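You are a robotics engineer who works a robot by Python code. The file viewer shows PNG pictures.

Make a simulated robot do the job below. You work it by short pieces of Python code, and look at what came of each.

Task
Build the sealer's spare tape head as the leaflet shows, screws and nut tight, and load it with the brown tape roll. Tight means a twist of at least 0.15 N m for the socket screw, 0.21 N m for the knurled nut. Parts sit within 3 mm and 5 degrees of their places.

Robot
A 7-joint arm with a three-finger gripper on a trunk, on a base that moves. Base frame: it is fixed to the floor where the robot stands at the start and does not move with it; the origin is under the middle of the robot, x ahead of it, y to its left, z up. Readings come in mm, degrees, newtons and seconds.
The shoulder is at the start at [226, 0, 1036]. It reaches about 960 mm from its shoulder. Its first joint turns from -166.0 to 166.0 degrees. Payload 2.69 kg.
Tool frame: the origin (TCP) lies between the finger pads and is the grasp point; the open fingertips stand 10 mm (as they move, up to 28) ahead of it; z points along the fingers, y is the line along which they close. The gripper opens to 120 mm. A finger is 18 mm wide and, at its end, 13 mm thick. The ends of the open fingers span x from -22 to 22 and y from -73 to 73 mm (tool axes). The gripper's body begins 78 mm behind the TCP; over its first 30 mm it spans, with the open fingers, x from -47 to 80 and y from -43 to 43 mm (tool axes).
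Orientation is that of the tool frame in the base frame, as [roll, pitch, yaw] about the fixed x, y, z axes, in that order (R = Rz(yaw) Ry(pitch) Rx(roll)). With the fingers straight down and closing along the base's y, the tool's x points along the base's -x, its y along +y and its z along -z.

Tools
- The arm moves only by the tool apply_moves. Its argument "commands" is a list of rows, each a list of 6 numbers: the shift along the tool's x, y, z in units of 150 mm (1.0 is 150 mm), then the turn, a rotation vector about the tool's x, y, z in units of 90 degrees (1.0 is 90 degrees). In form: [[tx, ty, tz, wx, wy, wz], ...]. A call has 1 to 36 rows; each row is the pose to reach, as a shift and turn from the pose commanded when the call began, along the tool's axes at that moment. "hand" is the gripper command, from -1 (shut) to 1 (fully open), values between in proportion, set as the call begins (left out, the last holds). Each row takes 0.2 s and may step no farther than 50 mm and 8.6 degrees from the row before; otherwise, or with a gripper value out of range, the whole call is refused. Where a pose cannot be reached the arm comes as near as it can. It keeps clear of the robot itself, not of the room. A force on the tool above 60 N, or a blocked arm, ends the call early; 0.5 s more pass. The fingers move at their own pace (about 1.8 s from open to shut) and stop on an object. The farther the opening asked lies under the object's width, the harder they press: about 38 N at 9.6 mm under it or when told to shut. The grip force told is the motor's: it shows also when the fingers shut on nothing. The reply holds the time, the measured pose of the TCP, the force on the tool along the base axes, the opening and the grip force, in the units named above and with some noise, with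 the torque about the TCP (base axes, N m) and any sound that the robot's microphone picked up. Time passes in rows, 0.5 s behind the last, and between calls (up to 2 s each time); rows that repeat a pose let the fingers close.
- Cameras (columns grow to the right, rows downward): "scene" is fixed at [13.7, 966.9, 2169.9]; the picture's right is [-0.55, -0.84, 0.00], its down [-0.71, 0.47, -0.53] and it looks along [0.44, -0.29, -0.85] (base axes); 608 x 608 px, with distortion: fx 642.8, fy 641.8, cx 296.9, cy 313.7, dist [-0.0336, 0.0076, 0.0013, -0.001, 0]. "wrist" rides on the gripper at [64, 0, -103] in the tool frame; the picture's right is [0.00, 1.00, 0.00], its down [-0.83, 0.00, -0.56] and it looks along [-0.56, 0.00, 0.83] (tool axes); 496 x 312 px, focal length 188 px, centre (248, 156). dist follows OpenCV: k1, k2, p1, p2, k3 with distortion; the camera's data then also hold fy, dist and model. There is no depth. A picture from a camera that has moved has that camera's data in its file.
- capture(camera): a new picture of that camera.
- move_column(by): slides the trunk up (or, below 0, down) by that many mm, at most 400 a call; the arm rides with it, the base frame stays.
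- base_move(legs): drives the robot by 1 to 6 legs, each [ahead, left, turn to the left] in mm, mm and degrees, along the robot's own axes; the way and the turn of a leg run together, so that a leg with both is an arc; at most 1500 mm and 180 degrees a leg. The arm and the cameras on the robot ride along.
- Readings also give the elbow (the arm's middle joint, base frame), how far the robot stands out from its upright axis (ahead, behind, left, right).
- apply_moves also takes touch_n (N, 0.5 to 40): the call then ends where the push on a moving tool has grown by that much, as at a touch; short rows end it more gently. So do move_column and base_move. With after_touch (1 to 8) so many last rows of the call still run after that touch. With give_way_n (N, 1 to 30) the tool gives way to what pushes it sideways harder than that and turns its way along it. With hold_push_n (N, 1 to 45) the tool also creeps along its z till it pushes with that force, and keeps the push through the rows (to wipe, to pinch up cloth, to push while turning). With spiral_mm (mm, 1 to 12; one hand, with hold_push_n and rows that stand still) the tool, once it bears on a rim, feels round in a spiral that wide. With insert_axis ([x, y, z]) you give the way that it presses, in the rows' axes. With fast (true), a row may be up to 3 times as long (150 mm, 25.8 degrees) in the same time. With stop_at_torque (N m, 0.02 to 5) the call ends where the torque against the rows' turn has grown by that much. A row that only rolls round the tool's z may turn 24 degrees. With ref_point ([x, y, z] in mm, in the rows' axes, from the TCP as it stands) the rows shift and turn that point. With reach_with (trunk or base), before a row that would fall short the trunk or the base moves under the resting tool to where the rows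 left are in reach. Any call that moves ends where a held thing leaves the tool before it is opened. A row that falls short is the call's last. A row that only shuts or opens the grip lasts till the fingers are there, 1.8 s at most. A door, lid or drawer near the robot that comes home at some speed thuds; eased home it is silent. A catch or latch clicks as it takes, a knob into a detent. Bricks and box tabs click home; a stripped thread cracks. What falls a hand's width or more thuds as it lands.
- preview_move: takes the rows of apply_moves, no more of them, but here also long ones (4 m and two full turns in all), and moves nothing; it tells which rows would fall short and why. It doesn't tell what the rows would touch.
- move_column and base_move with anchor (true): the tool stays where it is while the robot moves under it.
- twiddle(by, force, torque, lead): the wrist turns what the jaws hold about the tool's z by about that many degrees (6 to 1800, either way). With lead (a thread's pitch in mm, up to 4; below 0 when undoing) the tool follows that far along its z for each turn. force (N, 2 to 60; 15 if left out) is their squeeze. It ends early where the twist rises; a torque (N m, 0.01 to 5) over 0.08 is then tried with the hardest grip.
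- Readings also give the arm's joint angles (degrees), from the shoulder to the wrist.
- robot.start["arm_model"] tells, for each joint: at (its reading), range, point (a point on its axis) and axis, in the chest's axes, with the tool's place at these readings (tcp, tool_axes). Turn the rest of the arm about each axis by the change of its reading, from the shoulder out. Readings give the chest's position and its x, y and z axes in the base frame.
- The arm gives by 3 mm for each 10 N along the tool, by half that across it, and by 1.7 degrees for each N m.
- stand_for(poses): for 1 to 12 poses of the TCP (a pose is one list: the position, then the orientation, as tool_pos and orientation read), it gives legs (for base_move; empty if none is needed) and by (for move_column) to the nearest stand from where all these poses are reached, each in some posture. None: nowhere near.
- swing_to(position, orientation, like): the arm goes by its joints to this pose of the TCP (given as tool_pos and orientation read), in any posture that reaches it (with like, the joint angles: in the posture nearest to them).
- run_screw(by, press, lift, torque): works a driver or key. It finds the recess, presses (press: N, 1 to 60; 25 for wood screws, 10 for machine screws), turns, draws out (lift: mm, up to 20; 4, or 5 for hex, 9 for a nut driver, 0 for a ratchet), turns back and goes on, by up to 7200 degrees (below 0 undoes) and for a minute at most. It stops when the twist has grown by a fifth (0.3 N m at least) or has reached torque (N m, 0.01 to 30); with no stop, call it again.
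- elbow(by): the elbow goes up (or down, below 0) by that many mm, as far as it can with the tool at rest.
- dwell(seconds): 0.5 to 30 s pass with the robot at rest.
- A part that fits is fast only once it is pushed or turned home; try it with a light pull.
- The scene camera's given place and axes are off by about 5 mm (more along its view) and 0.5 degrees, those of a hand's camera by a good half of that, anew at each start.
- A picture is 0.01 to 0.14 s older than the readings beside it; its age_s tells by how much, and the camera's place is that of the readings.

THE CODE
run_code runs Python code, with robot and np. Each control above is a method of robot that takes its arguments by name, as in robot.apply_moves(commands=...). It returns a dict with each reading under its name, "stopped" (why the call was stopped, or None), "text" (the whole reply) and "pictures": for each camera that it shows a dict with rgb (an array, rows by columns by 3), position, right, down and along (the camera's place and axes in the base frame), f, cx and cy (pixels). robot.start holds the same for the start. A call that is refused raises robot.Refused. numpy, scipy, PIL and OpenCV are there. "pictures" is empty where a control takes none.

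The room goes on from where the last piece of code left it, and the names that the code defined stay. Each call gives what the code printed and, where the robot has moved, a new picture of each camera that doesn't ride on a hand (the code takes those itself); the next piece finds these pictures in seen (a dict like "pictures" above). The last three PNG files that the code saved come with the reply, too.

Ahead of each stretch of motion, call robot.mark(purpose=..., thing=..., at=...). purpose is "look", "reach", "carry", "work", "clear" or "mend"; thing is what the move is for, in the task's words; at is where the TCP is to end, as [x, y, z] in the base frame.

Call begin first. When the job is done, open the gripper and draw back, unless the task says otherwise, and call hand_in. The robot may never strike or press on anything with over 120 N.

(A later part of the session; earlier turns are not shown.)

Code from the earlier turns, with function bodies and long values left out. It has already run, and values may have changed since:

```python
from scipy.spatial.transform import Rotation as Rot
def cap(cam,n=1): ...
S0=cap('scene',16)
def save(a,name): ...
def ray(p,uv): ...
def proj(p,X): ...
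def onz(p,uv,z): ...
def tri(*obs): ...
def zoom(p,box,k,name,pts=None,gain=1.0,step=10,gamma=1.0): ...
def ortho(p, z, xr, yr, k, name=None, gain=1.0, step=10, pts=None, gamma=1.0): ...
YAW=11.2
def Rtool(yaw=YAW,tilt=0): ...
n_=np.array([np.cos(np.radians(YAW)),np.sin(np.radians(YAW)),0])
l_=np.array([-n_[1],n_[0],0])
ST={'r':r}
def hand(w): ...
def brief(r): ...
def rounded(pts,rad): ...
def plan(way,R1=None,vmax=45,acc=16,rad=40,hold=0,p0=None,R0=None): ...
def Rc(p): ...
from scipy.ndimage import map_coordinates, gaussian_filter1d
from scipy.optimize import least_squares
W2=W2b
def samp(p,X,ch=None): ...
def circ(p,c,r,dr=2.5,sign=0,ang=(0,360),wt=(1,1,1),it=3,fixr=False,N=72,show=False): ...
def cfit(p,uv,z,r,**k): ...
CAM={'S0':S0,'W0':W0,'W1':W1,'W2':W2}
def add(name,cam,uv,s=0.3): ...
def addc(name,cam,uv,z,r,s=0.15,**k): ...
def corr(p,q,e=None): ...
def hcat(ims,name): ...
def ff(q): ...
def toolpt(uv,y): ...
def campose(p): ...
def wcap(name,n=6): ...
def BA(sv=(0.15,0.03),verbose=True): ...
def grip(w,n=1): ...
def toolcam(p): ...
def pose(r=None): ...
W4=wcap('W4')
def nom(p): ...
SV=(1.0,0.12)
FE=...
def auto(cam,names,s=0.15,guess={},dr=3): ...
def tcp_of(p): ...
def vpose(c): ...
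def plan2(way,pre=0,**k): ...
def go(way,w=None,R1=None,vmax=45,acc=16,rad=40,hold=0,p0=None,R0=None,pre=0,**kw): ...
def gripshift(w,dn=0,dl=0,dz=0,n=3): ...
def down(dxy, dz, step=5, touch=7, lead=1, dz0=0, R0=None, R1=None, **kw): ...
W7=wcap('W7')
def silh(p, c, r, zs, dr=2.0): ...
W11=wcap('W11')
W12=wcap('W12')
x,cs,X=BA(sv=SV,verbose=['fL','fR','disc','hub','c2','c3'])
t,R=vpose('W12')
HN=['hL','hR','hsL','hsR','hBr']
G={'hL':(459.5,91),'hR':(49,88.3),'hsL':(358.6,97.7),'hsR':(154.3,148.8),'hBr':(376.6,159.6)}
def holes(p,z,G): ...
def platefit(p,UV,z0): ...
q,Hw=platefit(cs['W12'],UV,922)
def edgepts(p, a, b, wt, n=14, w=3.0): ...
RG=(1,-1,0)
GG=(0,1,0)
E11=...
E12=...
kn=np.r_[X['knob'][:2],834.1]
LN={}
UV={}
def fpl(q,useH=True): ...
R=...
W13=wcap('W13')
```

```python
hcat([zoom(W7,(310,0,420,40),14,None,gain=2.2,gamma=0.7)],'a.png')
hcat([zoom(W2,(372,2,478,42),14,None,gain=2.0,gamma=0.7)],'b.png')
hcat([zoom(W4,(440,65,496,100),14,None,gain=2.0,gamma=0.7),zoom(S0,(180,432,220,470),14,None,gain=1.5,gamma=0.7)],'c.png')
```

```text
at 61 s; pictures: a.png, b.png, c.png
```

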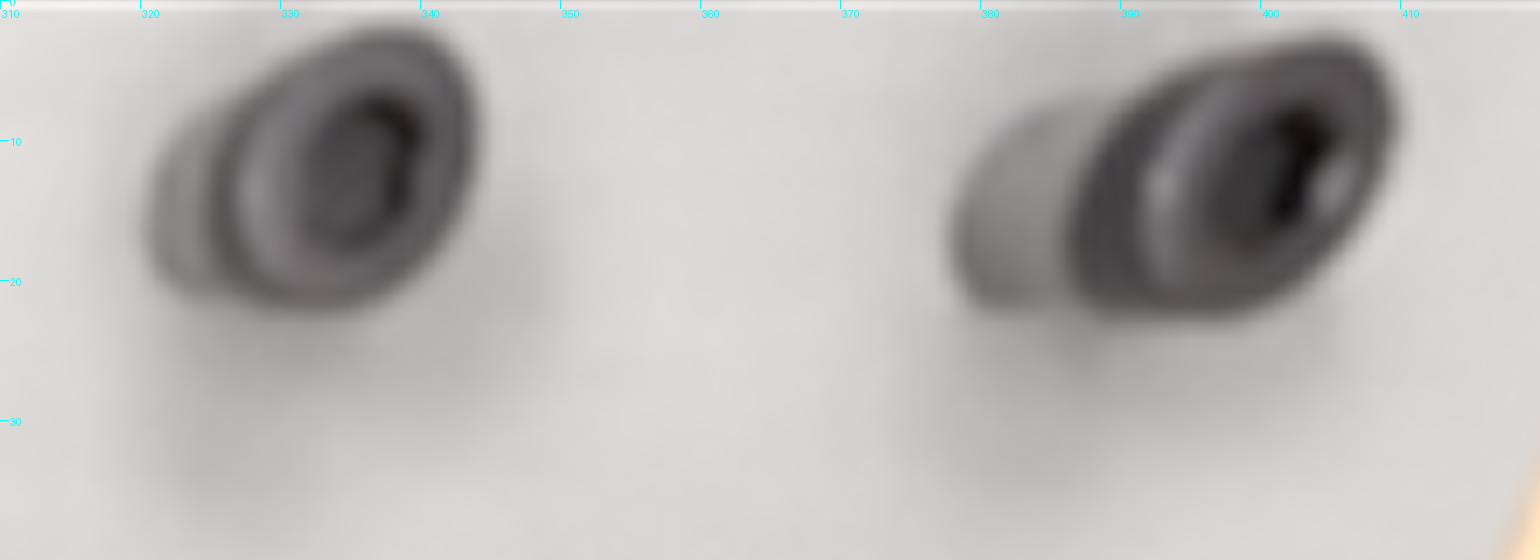

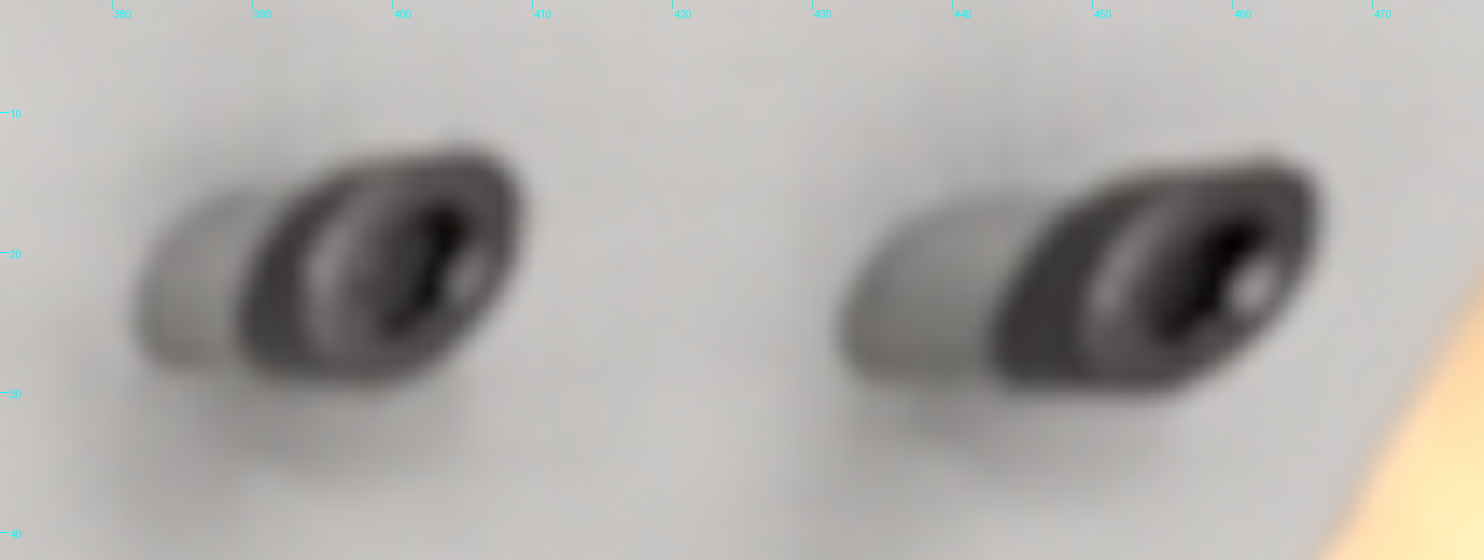

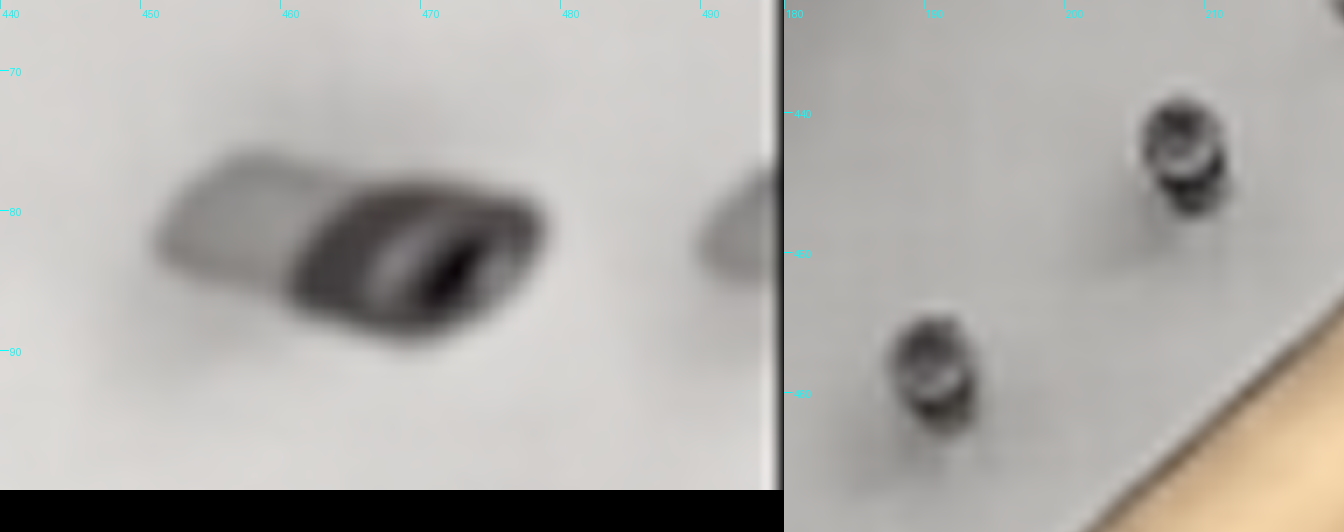

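```python
for c,uv in{'W7':(335.6,12),'W2':(401.7,20.8),'W4':(472.6,83.8),'S0':(208.4,442)}.items():add('s2',c,uv,.4)
for c,uv in{'W7':(400.8,12.6),'W2':(457.8,21.6),'S0':(190.5,457.8)}.items():add('s1',c,uv,.4)
auto('W13',['fL','fR'],s=0.2);auto('W13',['disc'],s=0.3) if False else None
x,cs,X=BA(sv=SV,verbose=['s1','s2'])
for c,nm in(('W7','s2'),('W7','s1'),('W2','s2'),('W2','s1'),('W4','s2')):
    d=X[nm][:2]-cs[c]['position'][:2];a0=np.degrees(np.arctan2(d[1],d[0]))
    o=circ(cs[c],X[nm]-[0,0,.5],6.5,ang=(a0-85,a0+85),sign=1,dr=2);print(c,nm,o['c'],o['r'],o['rms'])
    print('  head',silh(cs[c],X[nm],6.5,np.linspace(X[nm][2]-6,X[nm][2]-2,8)),'sleeve',silh(cs[c],X[nm],5.5,np.linspace(826,829,8)))
# profile along the near side of the screw
for c,nm in(('W4','s2'),('W2','s1')):
    d=X[nm][:2]-cs[c]['position'][:2];d/=np.linalg.norm(d)
    zs=np.arange(818,850,1.)
    for rr in(6.5,5.5):
        I=samp(cs[c],np.array([np.r_[X[nm][:2]-d*rr,z] for z in zs])).mean(1);print(c,rr,dict(zip(zs.astype(int).tolist(),I.astype(int).tolist())))
```

```text
fL W13 [384.18  47.51] [-0.68  0.79  0.  ] r 5.38 rms 0.10 n 66
fR W13 [123.04  44.96] [-0.61  0.57  0.  ] r 5.40 rms 0.09 n 68
cost 37.400173390566536 scene [-2.49 -2.06  7.96  0.04 -0.17  0.03] wrist [ 0.01 -0.88 -1.8  -0.15 -0.1  -0.33]
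s1 [528.68 905.32 844.84] {'W7': [-0.1, -0.1], 'W2': [0.1, 0.0], 'S0': [-0.1, 0.0]}
s2 [538.45 855.91 845.09] {'W7': [0.1, -0.1], 'W2': [-0.1, -0.0], 'W4': [-0.1, 0.2], 'S0': [0.0, -0.0]}
W7 s2 [538.62 856.16 844.59] 6.384609862409019 0.0018901903427360651
  head (array([-0.93, -0.36]), np.float64(-0.25), np.float64(6.45)) sleeve (array([-0.93, -0.36]), np.float64(-0.19999999999999973), np.float64(5.4))
W7 s1 [528.73 905.76 844.34] 6.243833705717987 0.004815651499799234
  head (array([-0.96, -0.29]), np.float64(-0.25), np.float64(6.25)) sleeve (array([-0.96, -0.29]), np.float64(-0.3500000000000001), np.float64(5.35))
W2 s2 [538.7  856.41 844.59] 6.2212304352193195 0.06110752397183594
  head (array([-0.97, -0.26]), np.float64(-0.3500000000000001), np.float64(6.15)) sleeve (array([-0.97, -0.26]), np.float64(-0.5500000000000003), np.float64(5.25))
W2 s1 [528.73 906.18 844.34] 6.0782688385641865 0.06153343485908458
  head (array([-0.97, -0.24]), np.float64(-0.30000000000000027), np.float64(6.1)) sleeve (array([-0.97, -0.24]), np.float64(-0.3500000000000001), np.float64(5.550000000000001))
W4 s2 [538.61 857.49 844.59] 5.6535906816853325 0.05909219748100737
  head (array([-1., -0.]), np.float64(-0.25), np.float64(5.95)) sleeve (array([-1., -0.]), np.float64(-0.5000000000000004), np.float64(5.300000000000001))
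W4 6.5 {818: 94, 819: 93, 820: 92, 821: 90, 822: 90, 823: 89, 824: 84, 825: 73, 826: 61, 827: 54, 828: 53, 829: 54, 830: 55, 831: 56, 832: 57, 833: 58, 834: 59, 835: 60, 836: 60, 837: 56, 838: 45, 839: 31, 840: 21, 841: 18, 842: 18, 843: 19, 844: 25, 845: 37, 846: 44, 847: 39, 848: 28, 849: 16}
W4 5.5 {818: 93, 819: 92, 820: 90, 821: 90, 822: 89, 823: 84, 824: 74, 825: 62, 826: 54, 827: 53, 828: 54, 829: 55, 830: 56, 831: 57, 832: 58, 833: 59, 834: 60, 835: 60, 836: 56, 837: 47, 838: 32, 839: 21, 840: 18, 841: 18, 842: 19, 843: 24, 844: 35, 845: 44, 846: 41, 847: 30, 848: 17, 849: 6}
W2 6.5 {818: 85, 819: 83, 820: 82, 821: 80, 822: 78, 823: 76, 824: 71, 825: 60, 826: 47, 827: 39, 828: 40, 829: 43, 830: 45, 831: 46, 832: 47, 833: 48, 834: 49, 835: 49, 836: 50, 837: 47, 838: 35, 839: 22, 840: 15, 841: 15, 842: 15, 843: 15, 844: 22, 845: 35, 846: 42, 847: 36, 848: 26, 849: 17}
W2 5.5 {818: 83, 819: 81, 820: 79, 821: 77, 822: 75, 823: 69, 824: 56, 825: 44, 826: 39, 827: 41, 828: 44, 829: 45, 830: 46, 831: 47, 832: 48, 833: 49, 834: 49, 835: 49, 836: 45, 837: 33, 838: 20, 839: 15, 840: 15, 841: 15, 842: 15, 843: 24, 844: 37, 845: 42, 846: 34, 847: 25, 848: 16, 849: 12}
at 61 s; pictures: none, as the robot has not moved
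```

```python
robot.mark(purpose='clear',thing='cover plate',at=[664,457,940])
r=grip(32)
robot.mark(purpose='reach',thing='socket screw',at=[539,856,867])
p0,R0=pose()
a=np.array([538.9,856.2,0])
r=go([[p0[0],p0[1],985],a+[0,0,955],a+[0,0,884]],rad=45,hold=1,R0=Rtool(YAW-0.1))
W14=wcap('W14')
zoom(W14,(0,0,496,312),3.5,'a.png',step=20,pts=proj(nom(W14),list(X.values())))
zoom(W14,(190,80,330,170),10,'b.png',gain=1.6,gamma=0.7,pts=proj(nom(W14),list(X.values())))
```

```text
{'time_s': 61.7, 'tool_pos': [662.9, 458.5, 938.2], 'orientation': [180.0, 0.0, -168.8], 'contact_force': [-0.1, 0.0, 0.9], 'wrist_torque': [-0.01, 0.02, -0.03], 'grip_width': 31.7, 'grip_force': 0.0, 'stopped': None, 'joint angles': [67.2, 102.3, -68.1, 134.1, -65.8, 96.4, -109.5], 'elbow': [582.8, 109.6, 1118.9]}
  >> mean force: [-0.34, 0.07, -0.46]
  >> joints allow a turn about the tool's z of: [80.0, -70.0]
{'time_s': 64.9, 'tool_pos': [539.1, 854.6, 885.3], 'orientation': [180.0, -0.1, -168.8], 'contact_force': [-0.2, -0.1, 0.3], 'wrist_torque': [0.06, 0.0, -0.01], 'grip_width': 31.7, 'grip_force': 0.0, 'stopped': None, 'joint angles': [-6.9, 105.3, -89.3, 100.3, -74.8, 87.9, -73.1], 'elbow': [681.0, 518.9, 1125.5]}
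  >> joints allow a turn about the tool's z of: [250.0, -100.0]
W14 tcp [538.39 855.34 883.5 ] tilt [-0.09  0.   -0.01] log [  65.43    0.48 -102.59   -0.09   -0.1    -0.01]
at 65 s; pictures: scene, a.png, b.png
```

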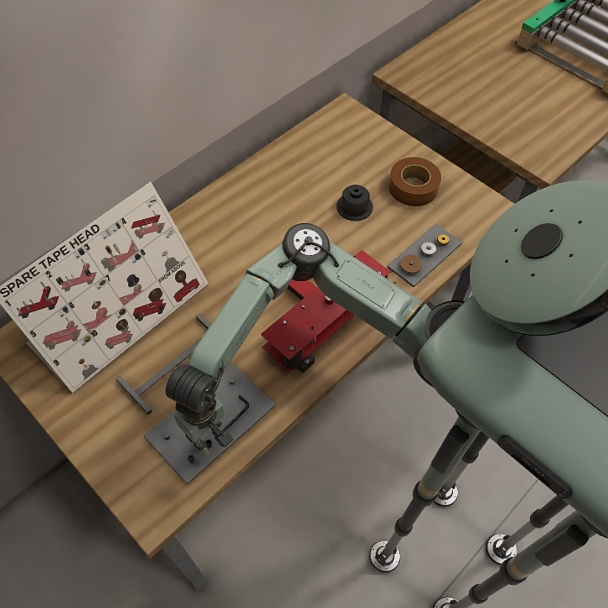

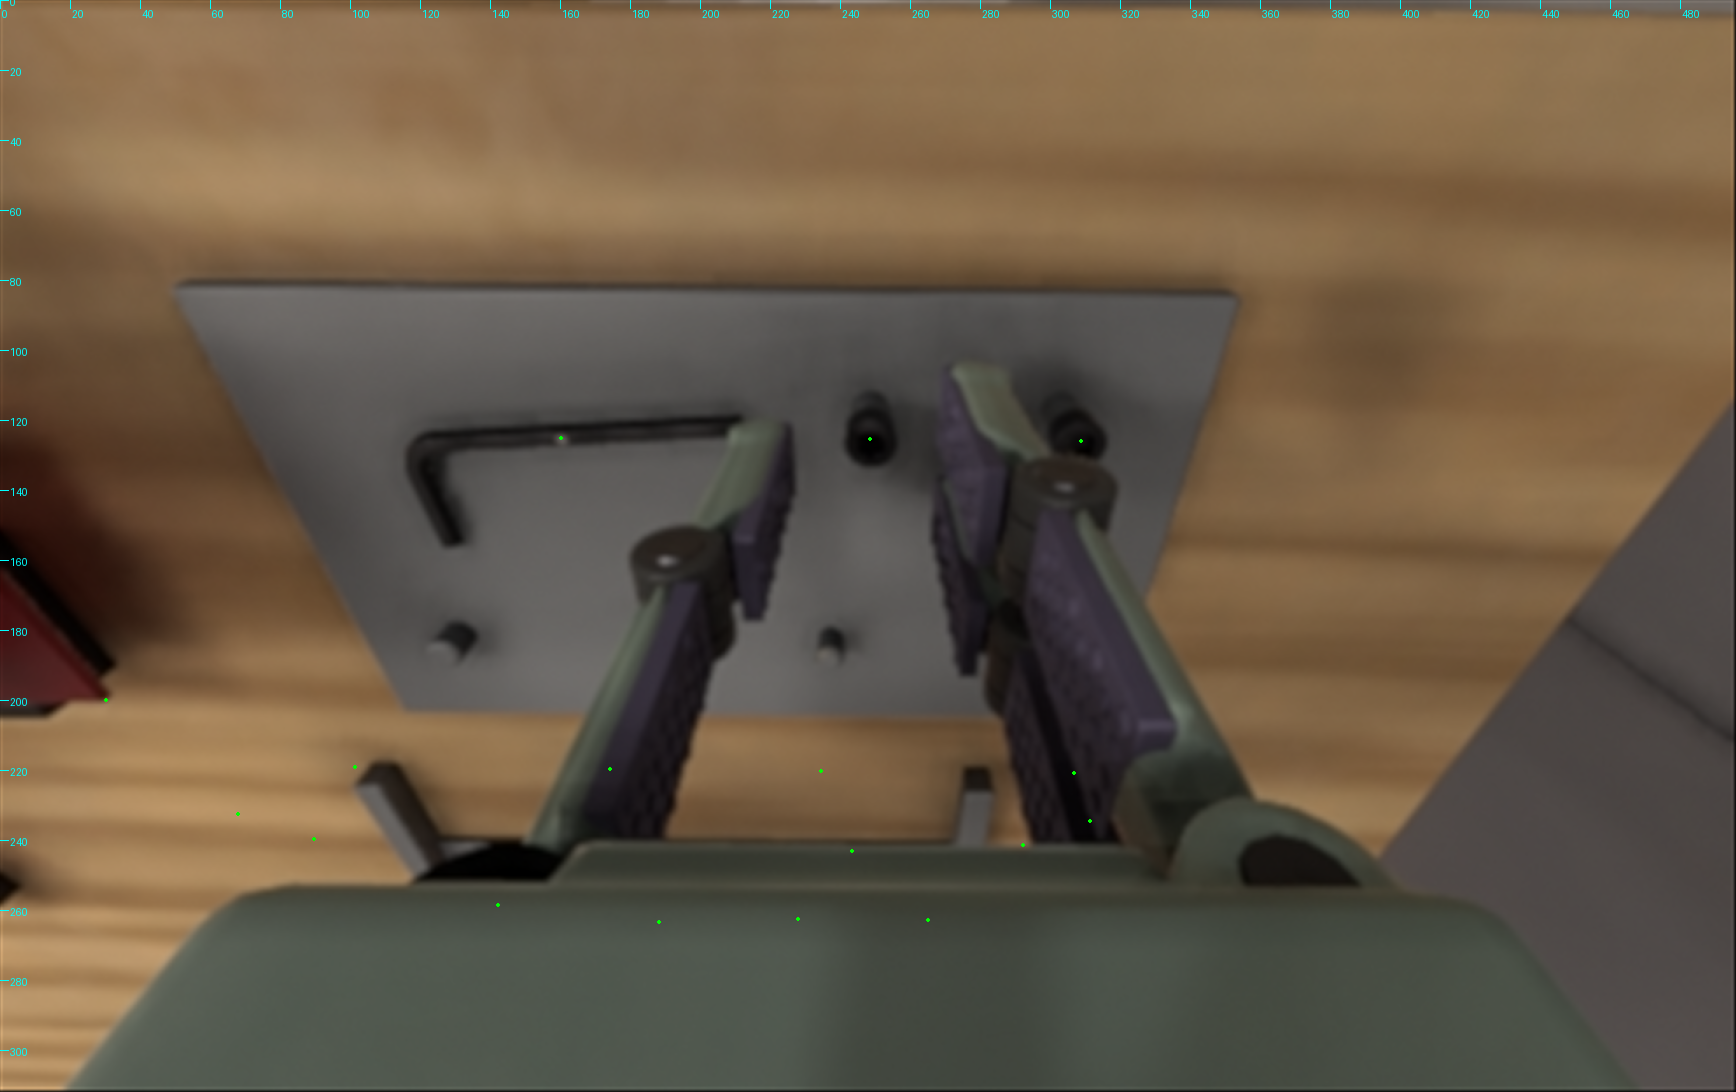

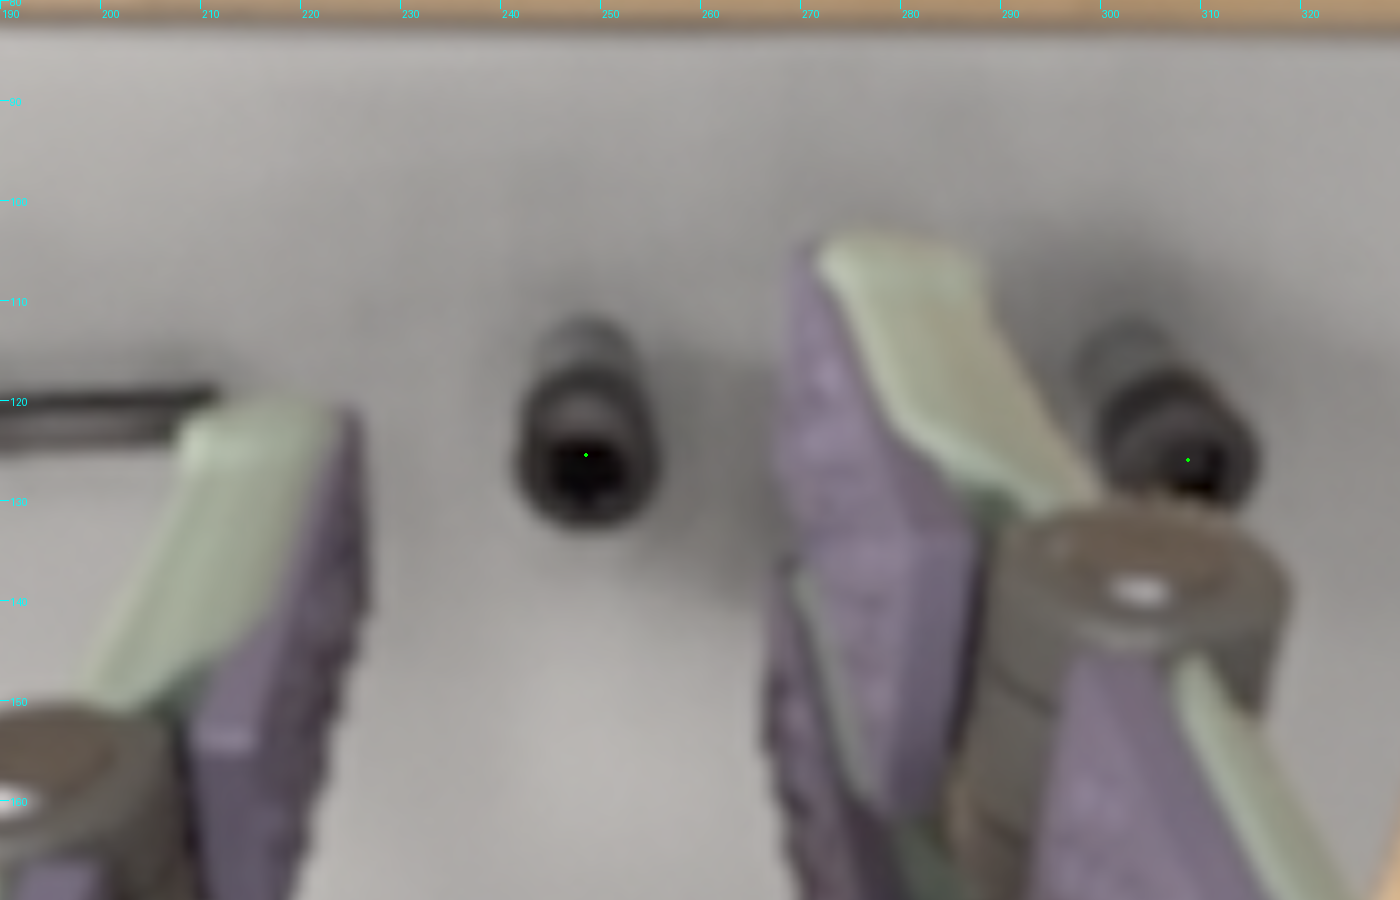

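```python
add('s2','W14',(248.8,125.8),.3);add('s1','W14',(309,126.2),.4);add('keydot','W14',(160.4,125.4),.4);add('c1','W14',(31.5,200),.8)
x,cs,X=BA(sv=SV,verbose=['s1','s2','keydot'])
p0,R0=vpose('W14');print(p0)
a=X['s2']+[0.2,0.2,0]
r=go([[a[0],a[1],875],[a[0],a[1],866.3]],w=24,p0=p0,R0=Rtool(),acc=6,rad=4,hold=1)
W15=wcap('W15')
zoom(W15,(190,80,330,170),10,'b.png',gain=1.6,gamma=0.7,pts=proj(nom(W15),list(X.values())))
o=circ(toolcam(W15),[0,0,-21.5],6.4,ang=(-100,100),sign=1,dr=2);print(o['c'],o['r'],o['rms'],o['uv'])
```

```text
cost 37.80418576163912 scene [-2.52 -2.02  7.93  0.04 -0.17  0.04] wrist [ 0.01 -0.88 -1.8  -0.16 -0.11 -0.33]
s1 [528.74 905.36 844.8 ] {'W7': [-0.1, -0.1], 'W2': [0.1, 0.0], 'S0': [-0.1, 0.0], 'W14': [-0.0, -0.0]}
s2 [538.51 855.92 845.11] {'W7': [0.2, -0.1], 'W2': [-0.0, -0.0], 'W4': [-0.1, 0.3], 'S0': [0.0, -0.1], 'W14': [-0.0, -0.0]}
keydot [561.51 777.64 830.42] {'S0': [-0.1, -0.2], 'W1': [-0.1, -0.2], 'W2': [0.1, 0.2], 'W3': [-0.2, -0.3], 'W5': [-0.0, -0.2], 'W7': [-0.0, 0.1], 'W9': [-0.1, -0.2], 'W10': [0.0, 0.2], 'W14': [0.2, 0.1]}
[538.2  855.2  883.56]
{'time_s': 65.8, 'tool_pos': [540.2, 856.3, 869.4], 'orientation': [180.0, -0.1, -168.8], 'contact_force': [0.3, 0.4, 0.1], 'wrist_torque': [0.01, 0.01, -0.03], 'grip_width': 23.5, 'grip_force': 0.0, 'stopped': None, 'joint angles': [-7.0, 104.1, -90.7, 100.6, -76.2, 86.7, -73.0], 'elbow': [680.4, 520.0, 1116.2]}
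  >> joints allow a turn about the tool's z of: [250.0, -100.0]
W15 tcp [539.49 856.05 868.05] tilt [-0.15  0.05 -0.04] log [  65.54   -0.62 -103.09   -0.15   -0.05   -0.04]
[ -1.74  -0.1  -21.5 ] 6.194248217718936 0.06279800449579448 [247.88 132.68]
at 66 s; pictures: scene, b.png
```

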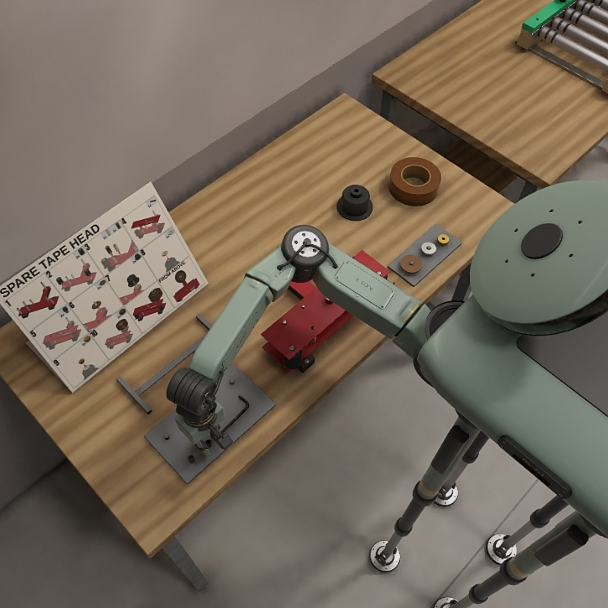

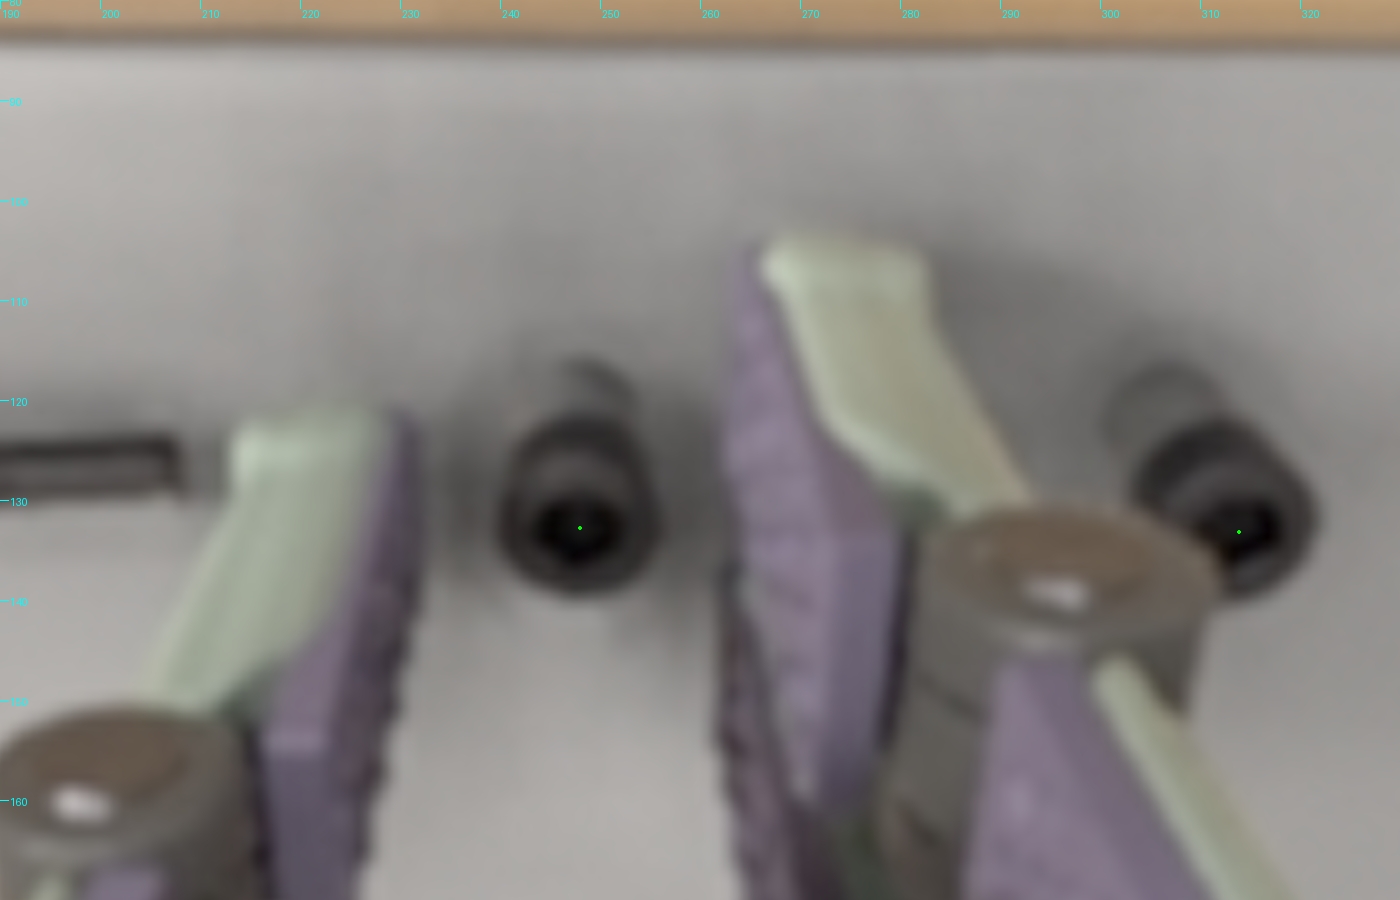

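```python
def nudge(dn=0,dl=0,dz=0,n=2,**kw):
    row=[-dn/150,dl/150,-dz/150,0,0,0]
    r=robot.apply_moves(commands=[row]*n,**kw); ST['r']=r; brief(r); return r
r=nudge(-0.9,-0.3,-1.7,n=1)
r=grip(3)
G=wcap('G');del CAM['G']
zoom(G,(190,80,330,170),10,'b.png',gain=1.6,gamma=0.7,pts=proj(nom(G),list(X.values())))
o=circ(toolcam(G),[0,0,-21.5],3.3,sign=1,dr=2);print(o['c'],o['r'],o['rms'],o['uv'])
```

```text
{'time_s': 66.3, 'tool_pos': [537.7, 856.6, 867.1], 'orientation': [180.0, -0.1, -168.8], 'contact_force': [0.5, 0.0, -0.3], 'wrist_torque': [-0.01, 0.0, -0.02], 'grip_width': 23.5, 'grip_force': 0.1, 'stopped': None, 'joint angles': [-7.1, 104.0, -90.9, 100.9, -76.4, 86.4, -72.7], 'elbow': [680.3, 523.4, 1117.8]}
  >> joints allow a turn about the tool's z of: [250.0, -100.0]
{'time_s': 67.5, 'tool_pos': [537.7, 856.6, 867.0], 'orientation': [180.0, -0.1, -168.8], 'contact_force': [0.2, 0.5, 0.5], 'wrist_torque': [-0.03, -0.02, 0.05], 'grip_width': 11.3, 'grip_force': 25.9, 'stopped': None, 'joint angles': [-7.1, 104.0, -90.9, 100.9, -76.4, 86.5, -72.7], 'elbow': [680.3, 523.4, 1117.8]}
  >> mean force: [-0.04, -0.14, 0.14]
  >> joints allow a turn about the tool's z of: [250.0, -100.0]
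G tcp [538.18 856.92 864.35] tilt [-0.18  0.04 -0.05] log [  64.27   -0.36 -101.79   -0.18   -0.06   -0.05]
[  2.18  -0.58 -21.5 ] 5.589425977755407 0.18397857610121893 [247.21 137.27]
at 68 s; pictures: scene, b.png
```

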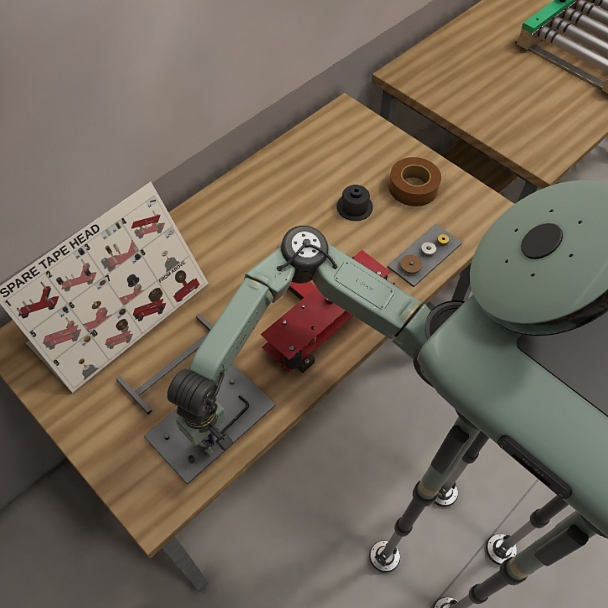

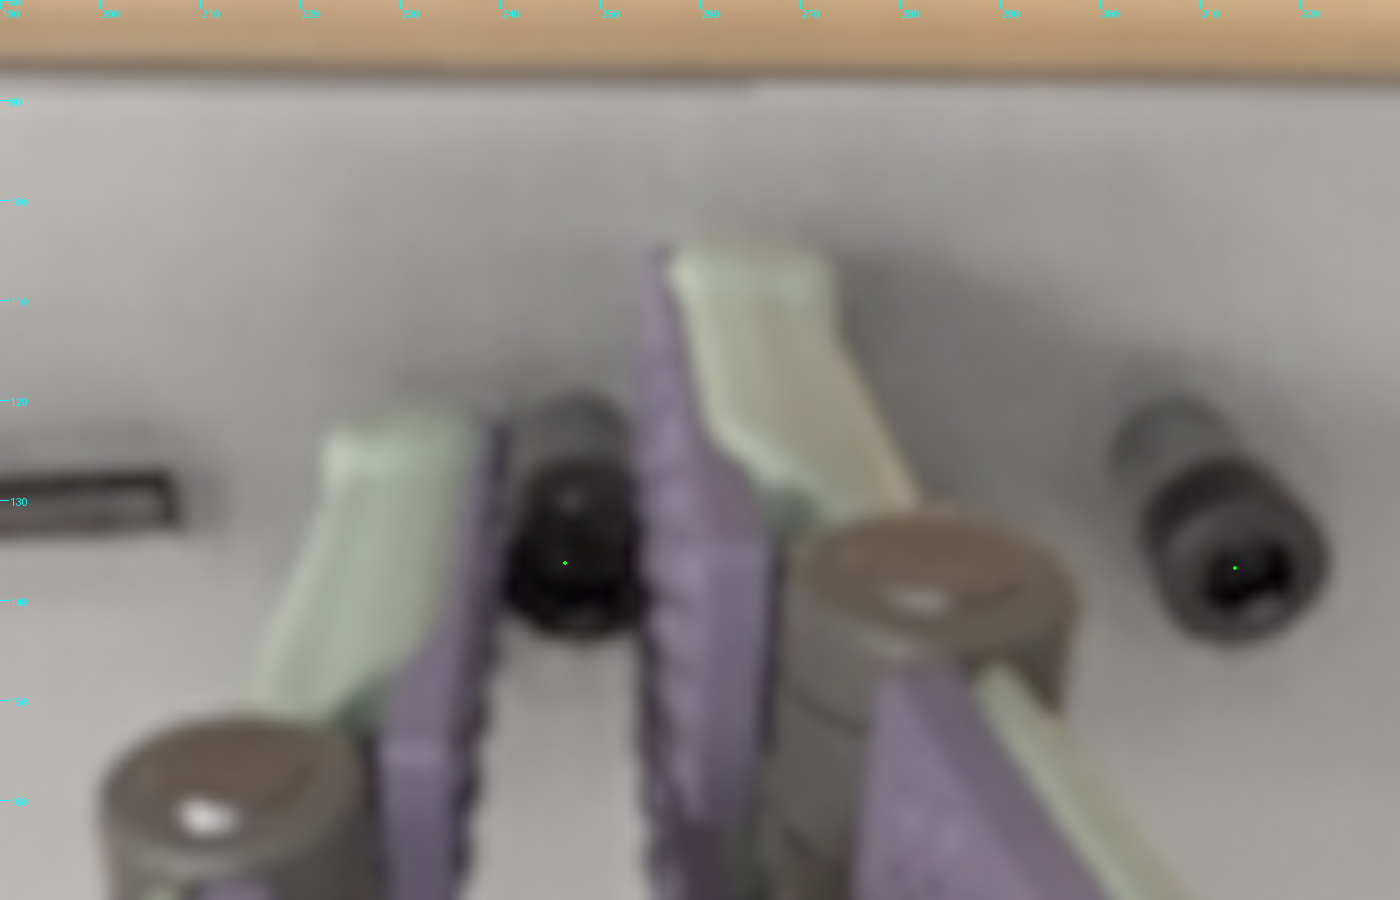

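```python
Gs2=G
robot.mark(purpose='carry',thing='socket screw',at=[623,531,943])
p0,R0=pose()
t=np.array([623.0,530.9,960])
r=go([[p0[0],p0[1],975],t+[0,0,12],t],rad=55,hold=2,R0=Rtool())
W16=wcap('W16')
zoom(W16,(0,0,496,312),3.5,'a.png',step=20,pts=proj(nom(W16),list(X.values())))
zoom(W16,(200,90,300,160),14,'b.png',gain=1.6,gamma=0.7,pts=proj(nom(W16),list(X.values())))
```

```text
{'time_s': 70.4, 'tool_pos': [624.9, 528.3, 958.6], 'orientation': [180.0, -0.1, -168.8], 'contact_force': [-0.7, 0.0, -0.9], 'wrist_torque': [-0.02, 0.0, 0.01], 'grip_width': 11.3, 'grip_force': 25.3, 'stopped': None, 'joint angles': [52.1, 102.1, -63.6, 133.9, -62.7, 99.6, -93.2], 'elbow': [642.8, 178.0, 1121.0]}
  >> mean force: [0.52, -0.2, -0.7]
  >> joints allow a turn about the tool's z of: [270.0, -80.0]
W16 tcp [624.94 528.93 958.28] tilt [-0.09  0.02 -0.1 ] log [  64.68    0.13 -104.09   -0.09   -0.08   -0.1 ]
at 70 s; pictures: scene, a.png, b.png
```

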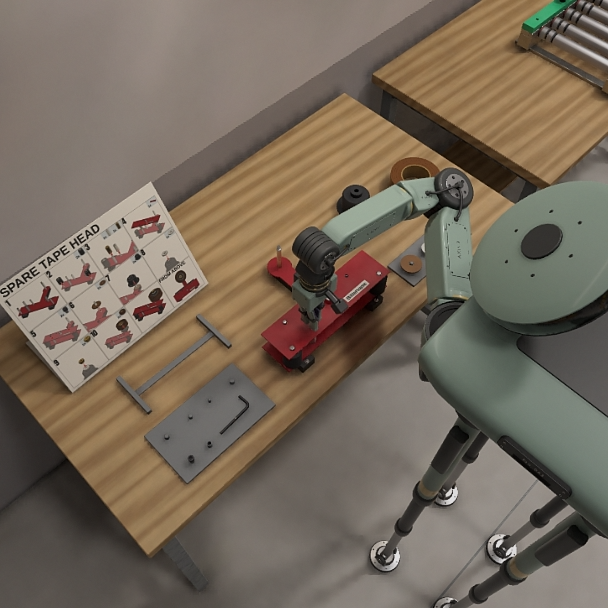

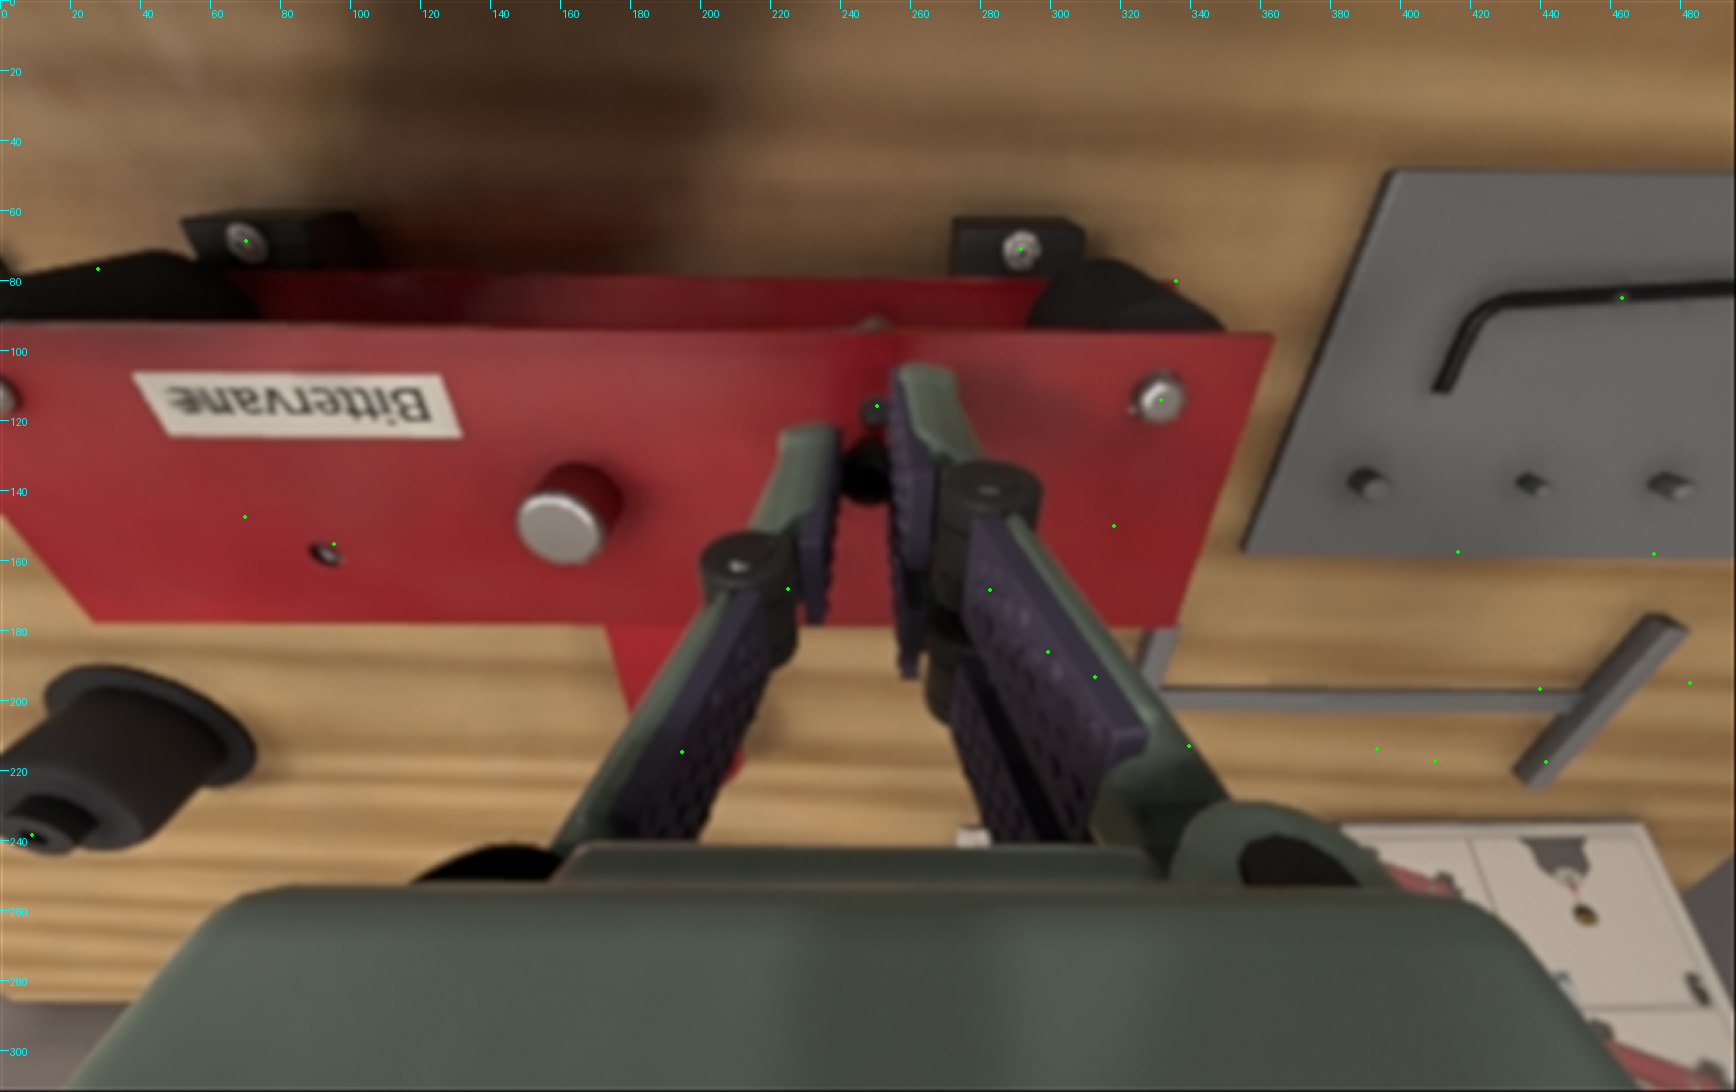

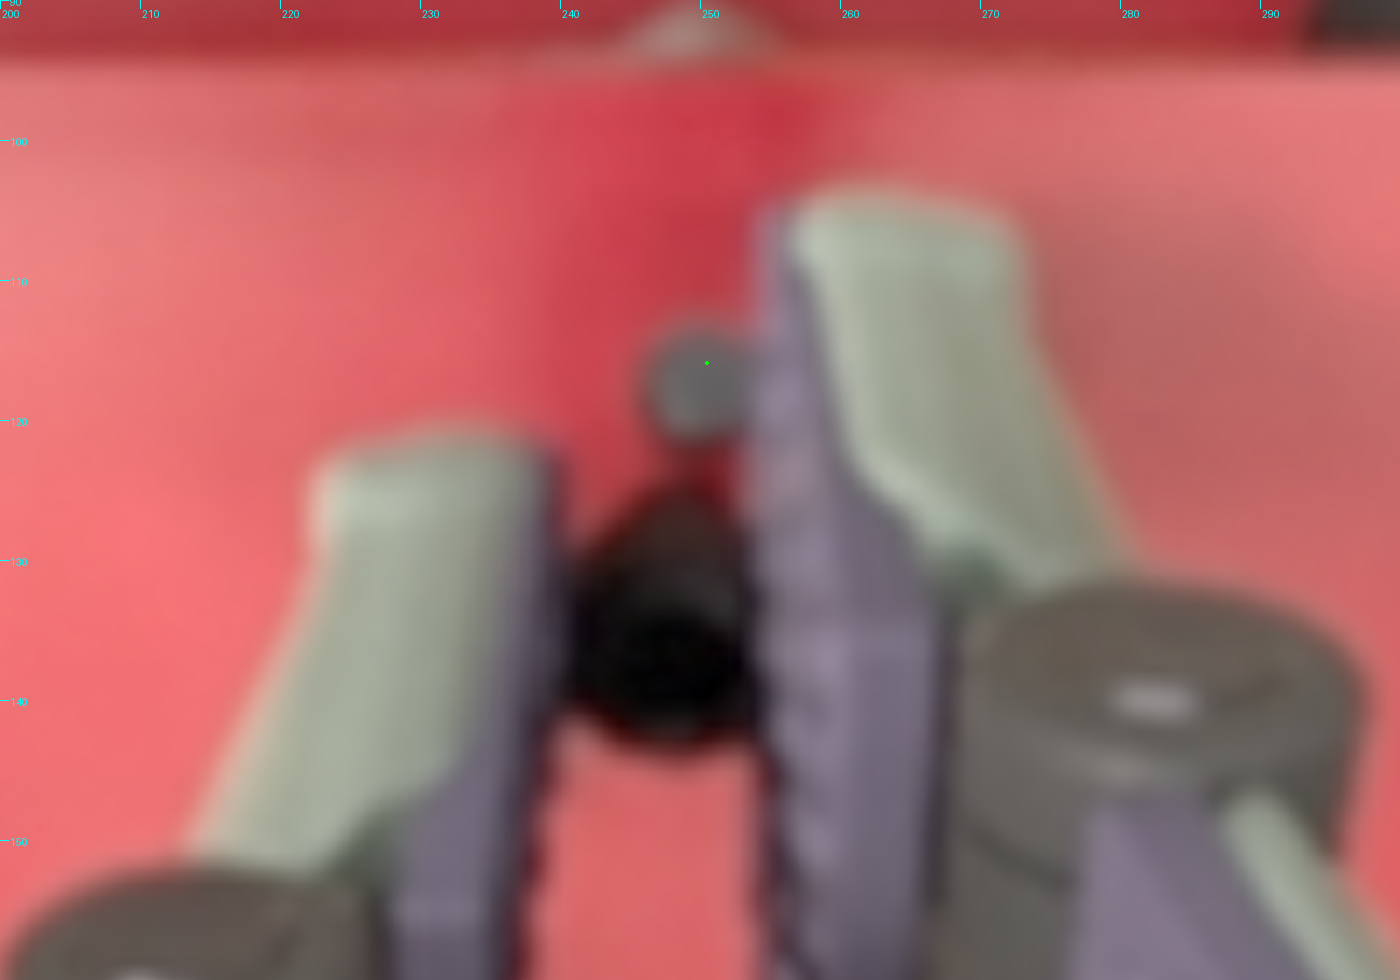

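```python
auto('W16',['fL','fR'],s=0.2);add('pinL','W16',(331.8,114.2),.5);add('keydot','W16',(463.6,85.2),.6);auto('W16',['hub'],s=0.4)
x,cs,X=BA(sv=SV,verbose=['stL','stR','pinL'])
t,R=vpose('W16');print(t,Rot.from_matrix(Rtool().T@R).as_rotvec(degrees=True))
ZP=905.7
o=circ(cs['W16'],np.r_[X['stL'][:2],ZP],4.4,dr=2,sign=1,wt=RG,ang=(150,400),fixr=True);print('hole',o['c'],o['r'],o['rms']);hole=o['c']
o=circ(cs['W16'],np.r_[X['stR'][:2],ZP],4.4,dr=2,sign=1,wt=RG);print('holeR',o['c'],o['r'],o['rms'])
o=circ(cs['W13'],np.r_[X['stL'][:2],ZP],4.4,dr=2,sign=1,wt=RG);print('W13 hole',o['c'],o['r'],o['rms'])
o=circ(cs['W13'],np.r_[X['stR'][:2],ZP],4.4,dr=2,sign=1,wt=RG);print('W13 holeR',o['c'],o['r'],o['rms'])
for zz in(-19,-20,-21,-22):
    o=circ(toolcam(W16),[0,0,zz],6.4,ang=(-50,40),sign=1,dr=2,fixr=True);print(zz,o['c'],o['rms'])
for zz in(-33,-35,-37,-39):
    o=circ(toolcam(W16),[0,0,zz],3.6,ang=(130,230),sign=1,dr=2,fixr=True,wt=(1,0,0));print(zz,o['c'],o['rms'])
print(R.T@(hole-t),R.T@(X['stL']-t))
```

```text
fL W16 [291.73  71.56] [0.37 0.18 0.  ] r 5.48 rms 0.10 n 72
fR W16 [70.4  69.45] [ 0.79 -0.18  0.  ] r 5.66 rms 0.16 n 72
hub W16 [  9.44 239.05] [ 1.59 -0.28  0.  ] r 5.51 rms 0.22 n 67
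cost 38.328541254520985 scene [-2.49 -2.05  7.95  0.04 -0.17  0.03] wrist [ 0.01 -0.88 -1.8  -0.15 -0.11 -0.32]
stL [623.31 530.87 902.44] {'S0': [-0.1, 0.0], 'W1': [-0.0, -0.0], 'W4': [0.0, 0.0], 'W6': [0.0, -0.0], 'W8': [-0.0, -0.0], 'W10': [-0.0, -0.0]}
stR [698.55 382.54 902.72] {'S0': [-0.1, -0.1], 'W1': [-0.1, -0.0], 'W0': [0.1, -0.1], 'W4': [-0.1, -0.1], 'W8': [0.0, 0.0], 'W10': [0.0, 0.0]}
pinL [604.62 598.59 909.03] {'S0': [-0.1, 0.3], 'W1': [-0.0, 0.0], 'W2': [-0.1, 0.1], 'W8': [-0.7, -0.1], 'W10': [0.1, -0.1], 'W16': [0.0, 0.3]}
[624.63 528.8  958.02] [-0.1   0.04 -0.03]
hole [623.23 530.8  905.7 ] 4.4 0.11506944633606686
holeR [699.59 381.58 905.7 ] 3.780061448231835 0.06842670716970156
W13 hole [623.11 530.65 905.7 ] 4.141798120083664 0.11552631579731629
W13 holeR [699.26 381.94 905.7 ] 4.015469699972363 0.06417228548881329
-19 [  0.56   0.18 -19.  ] 0.06565299414040959
-20 [  1.15   0.18 -20.  ] 0.06568214794627547
-21 [  1.75   0.17 -21.  ] 0.06419908328900181
-22 [  2.34   0.17 -22.  ] 0.06304078722976847
-33 [  0.25   0.28 -33.  ] 0.08913923225096675
-35 [  1.16   0.27 -35.  ] 0.0954292003601345
-37 [  2.07   0.25 -37.  ] 0.10237244890939534
-39 [ -0.39   1.2  -39.  ] 0.07145559670605506
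[ 0.95  2.15 52.33] [ 0.86  2.19 55.59]
at 70 s; pictures: none, as the robot has not moved
```

```python
r=down((-2.0,1.6),26,step=2.5,R0=Rtool(),dz0=5,touch=4)
W17=wcap('W17')
zoom(W17,(0,0,496,312),3.5,'a.png',step=20,pts=proj(nom(W17),list(X.values())))
zoom(W17,(200,90,300,160),14,'b.png',gain=1.6,gamma=0.7,pts=proj(nom(W17),list(X.values())))
auto('W17',['fL','fR'],s=0.2)
```

```text
{'time_s': 72.9, 'tool_pos': [622.9, 530.4, 940.4], 'orientation': [180.0, 0.0, -168.8], 'contact_force': [-0.6, 0.5, -0.4], 'wrist_torque': [-0.01, -0.02, 0.01], 'grip_width': 11.3, 'grip_force': 25.2, 'stopped': "stopped in row 10: the force on the tool changed by as much as was asked; the commanded pose now lies on the row's line, as far along as the tool got", 'joint angles': [52.0, 100.9, -66.3, 135.7, -65.2, 98.0, -92.4], 'elbow': [646.3, 175.2, 1109.9]}
  >> joints allow a turn about the tool's z of: [270.0, -80.0]
  >> stopped in row 10: the force on the tool changed by as much as was asked; the commanded pose now lies on the row's line, as far along as the tool got
W17 tcp [623.66 531.55 939.41] tilt [-0.12  0.08  0.08] log [  63.58    0.66 -103.6    -0.12    0.08    0.08]
fL W17 [293.14  76.92] [1.18 1.37 0.  ] r 5.42 rms 0.10 n 72
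fR W17 [53.48 74.46] [ 0.8  -0.09  0.  ] r 5.53 rms 0.19 n 69
at 73 s; pictures: scene, a.png, b.png
```

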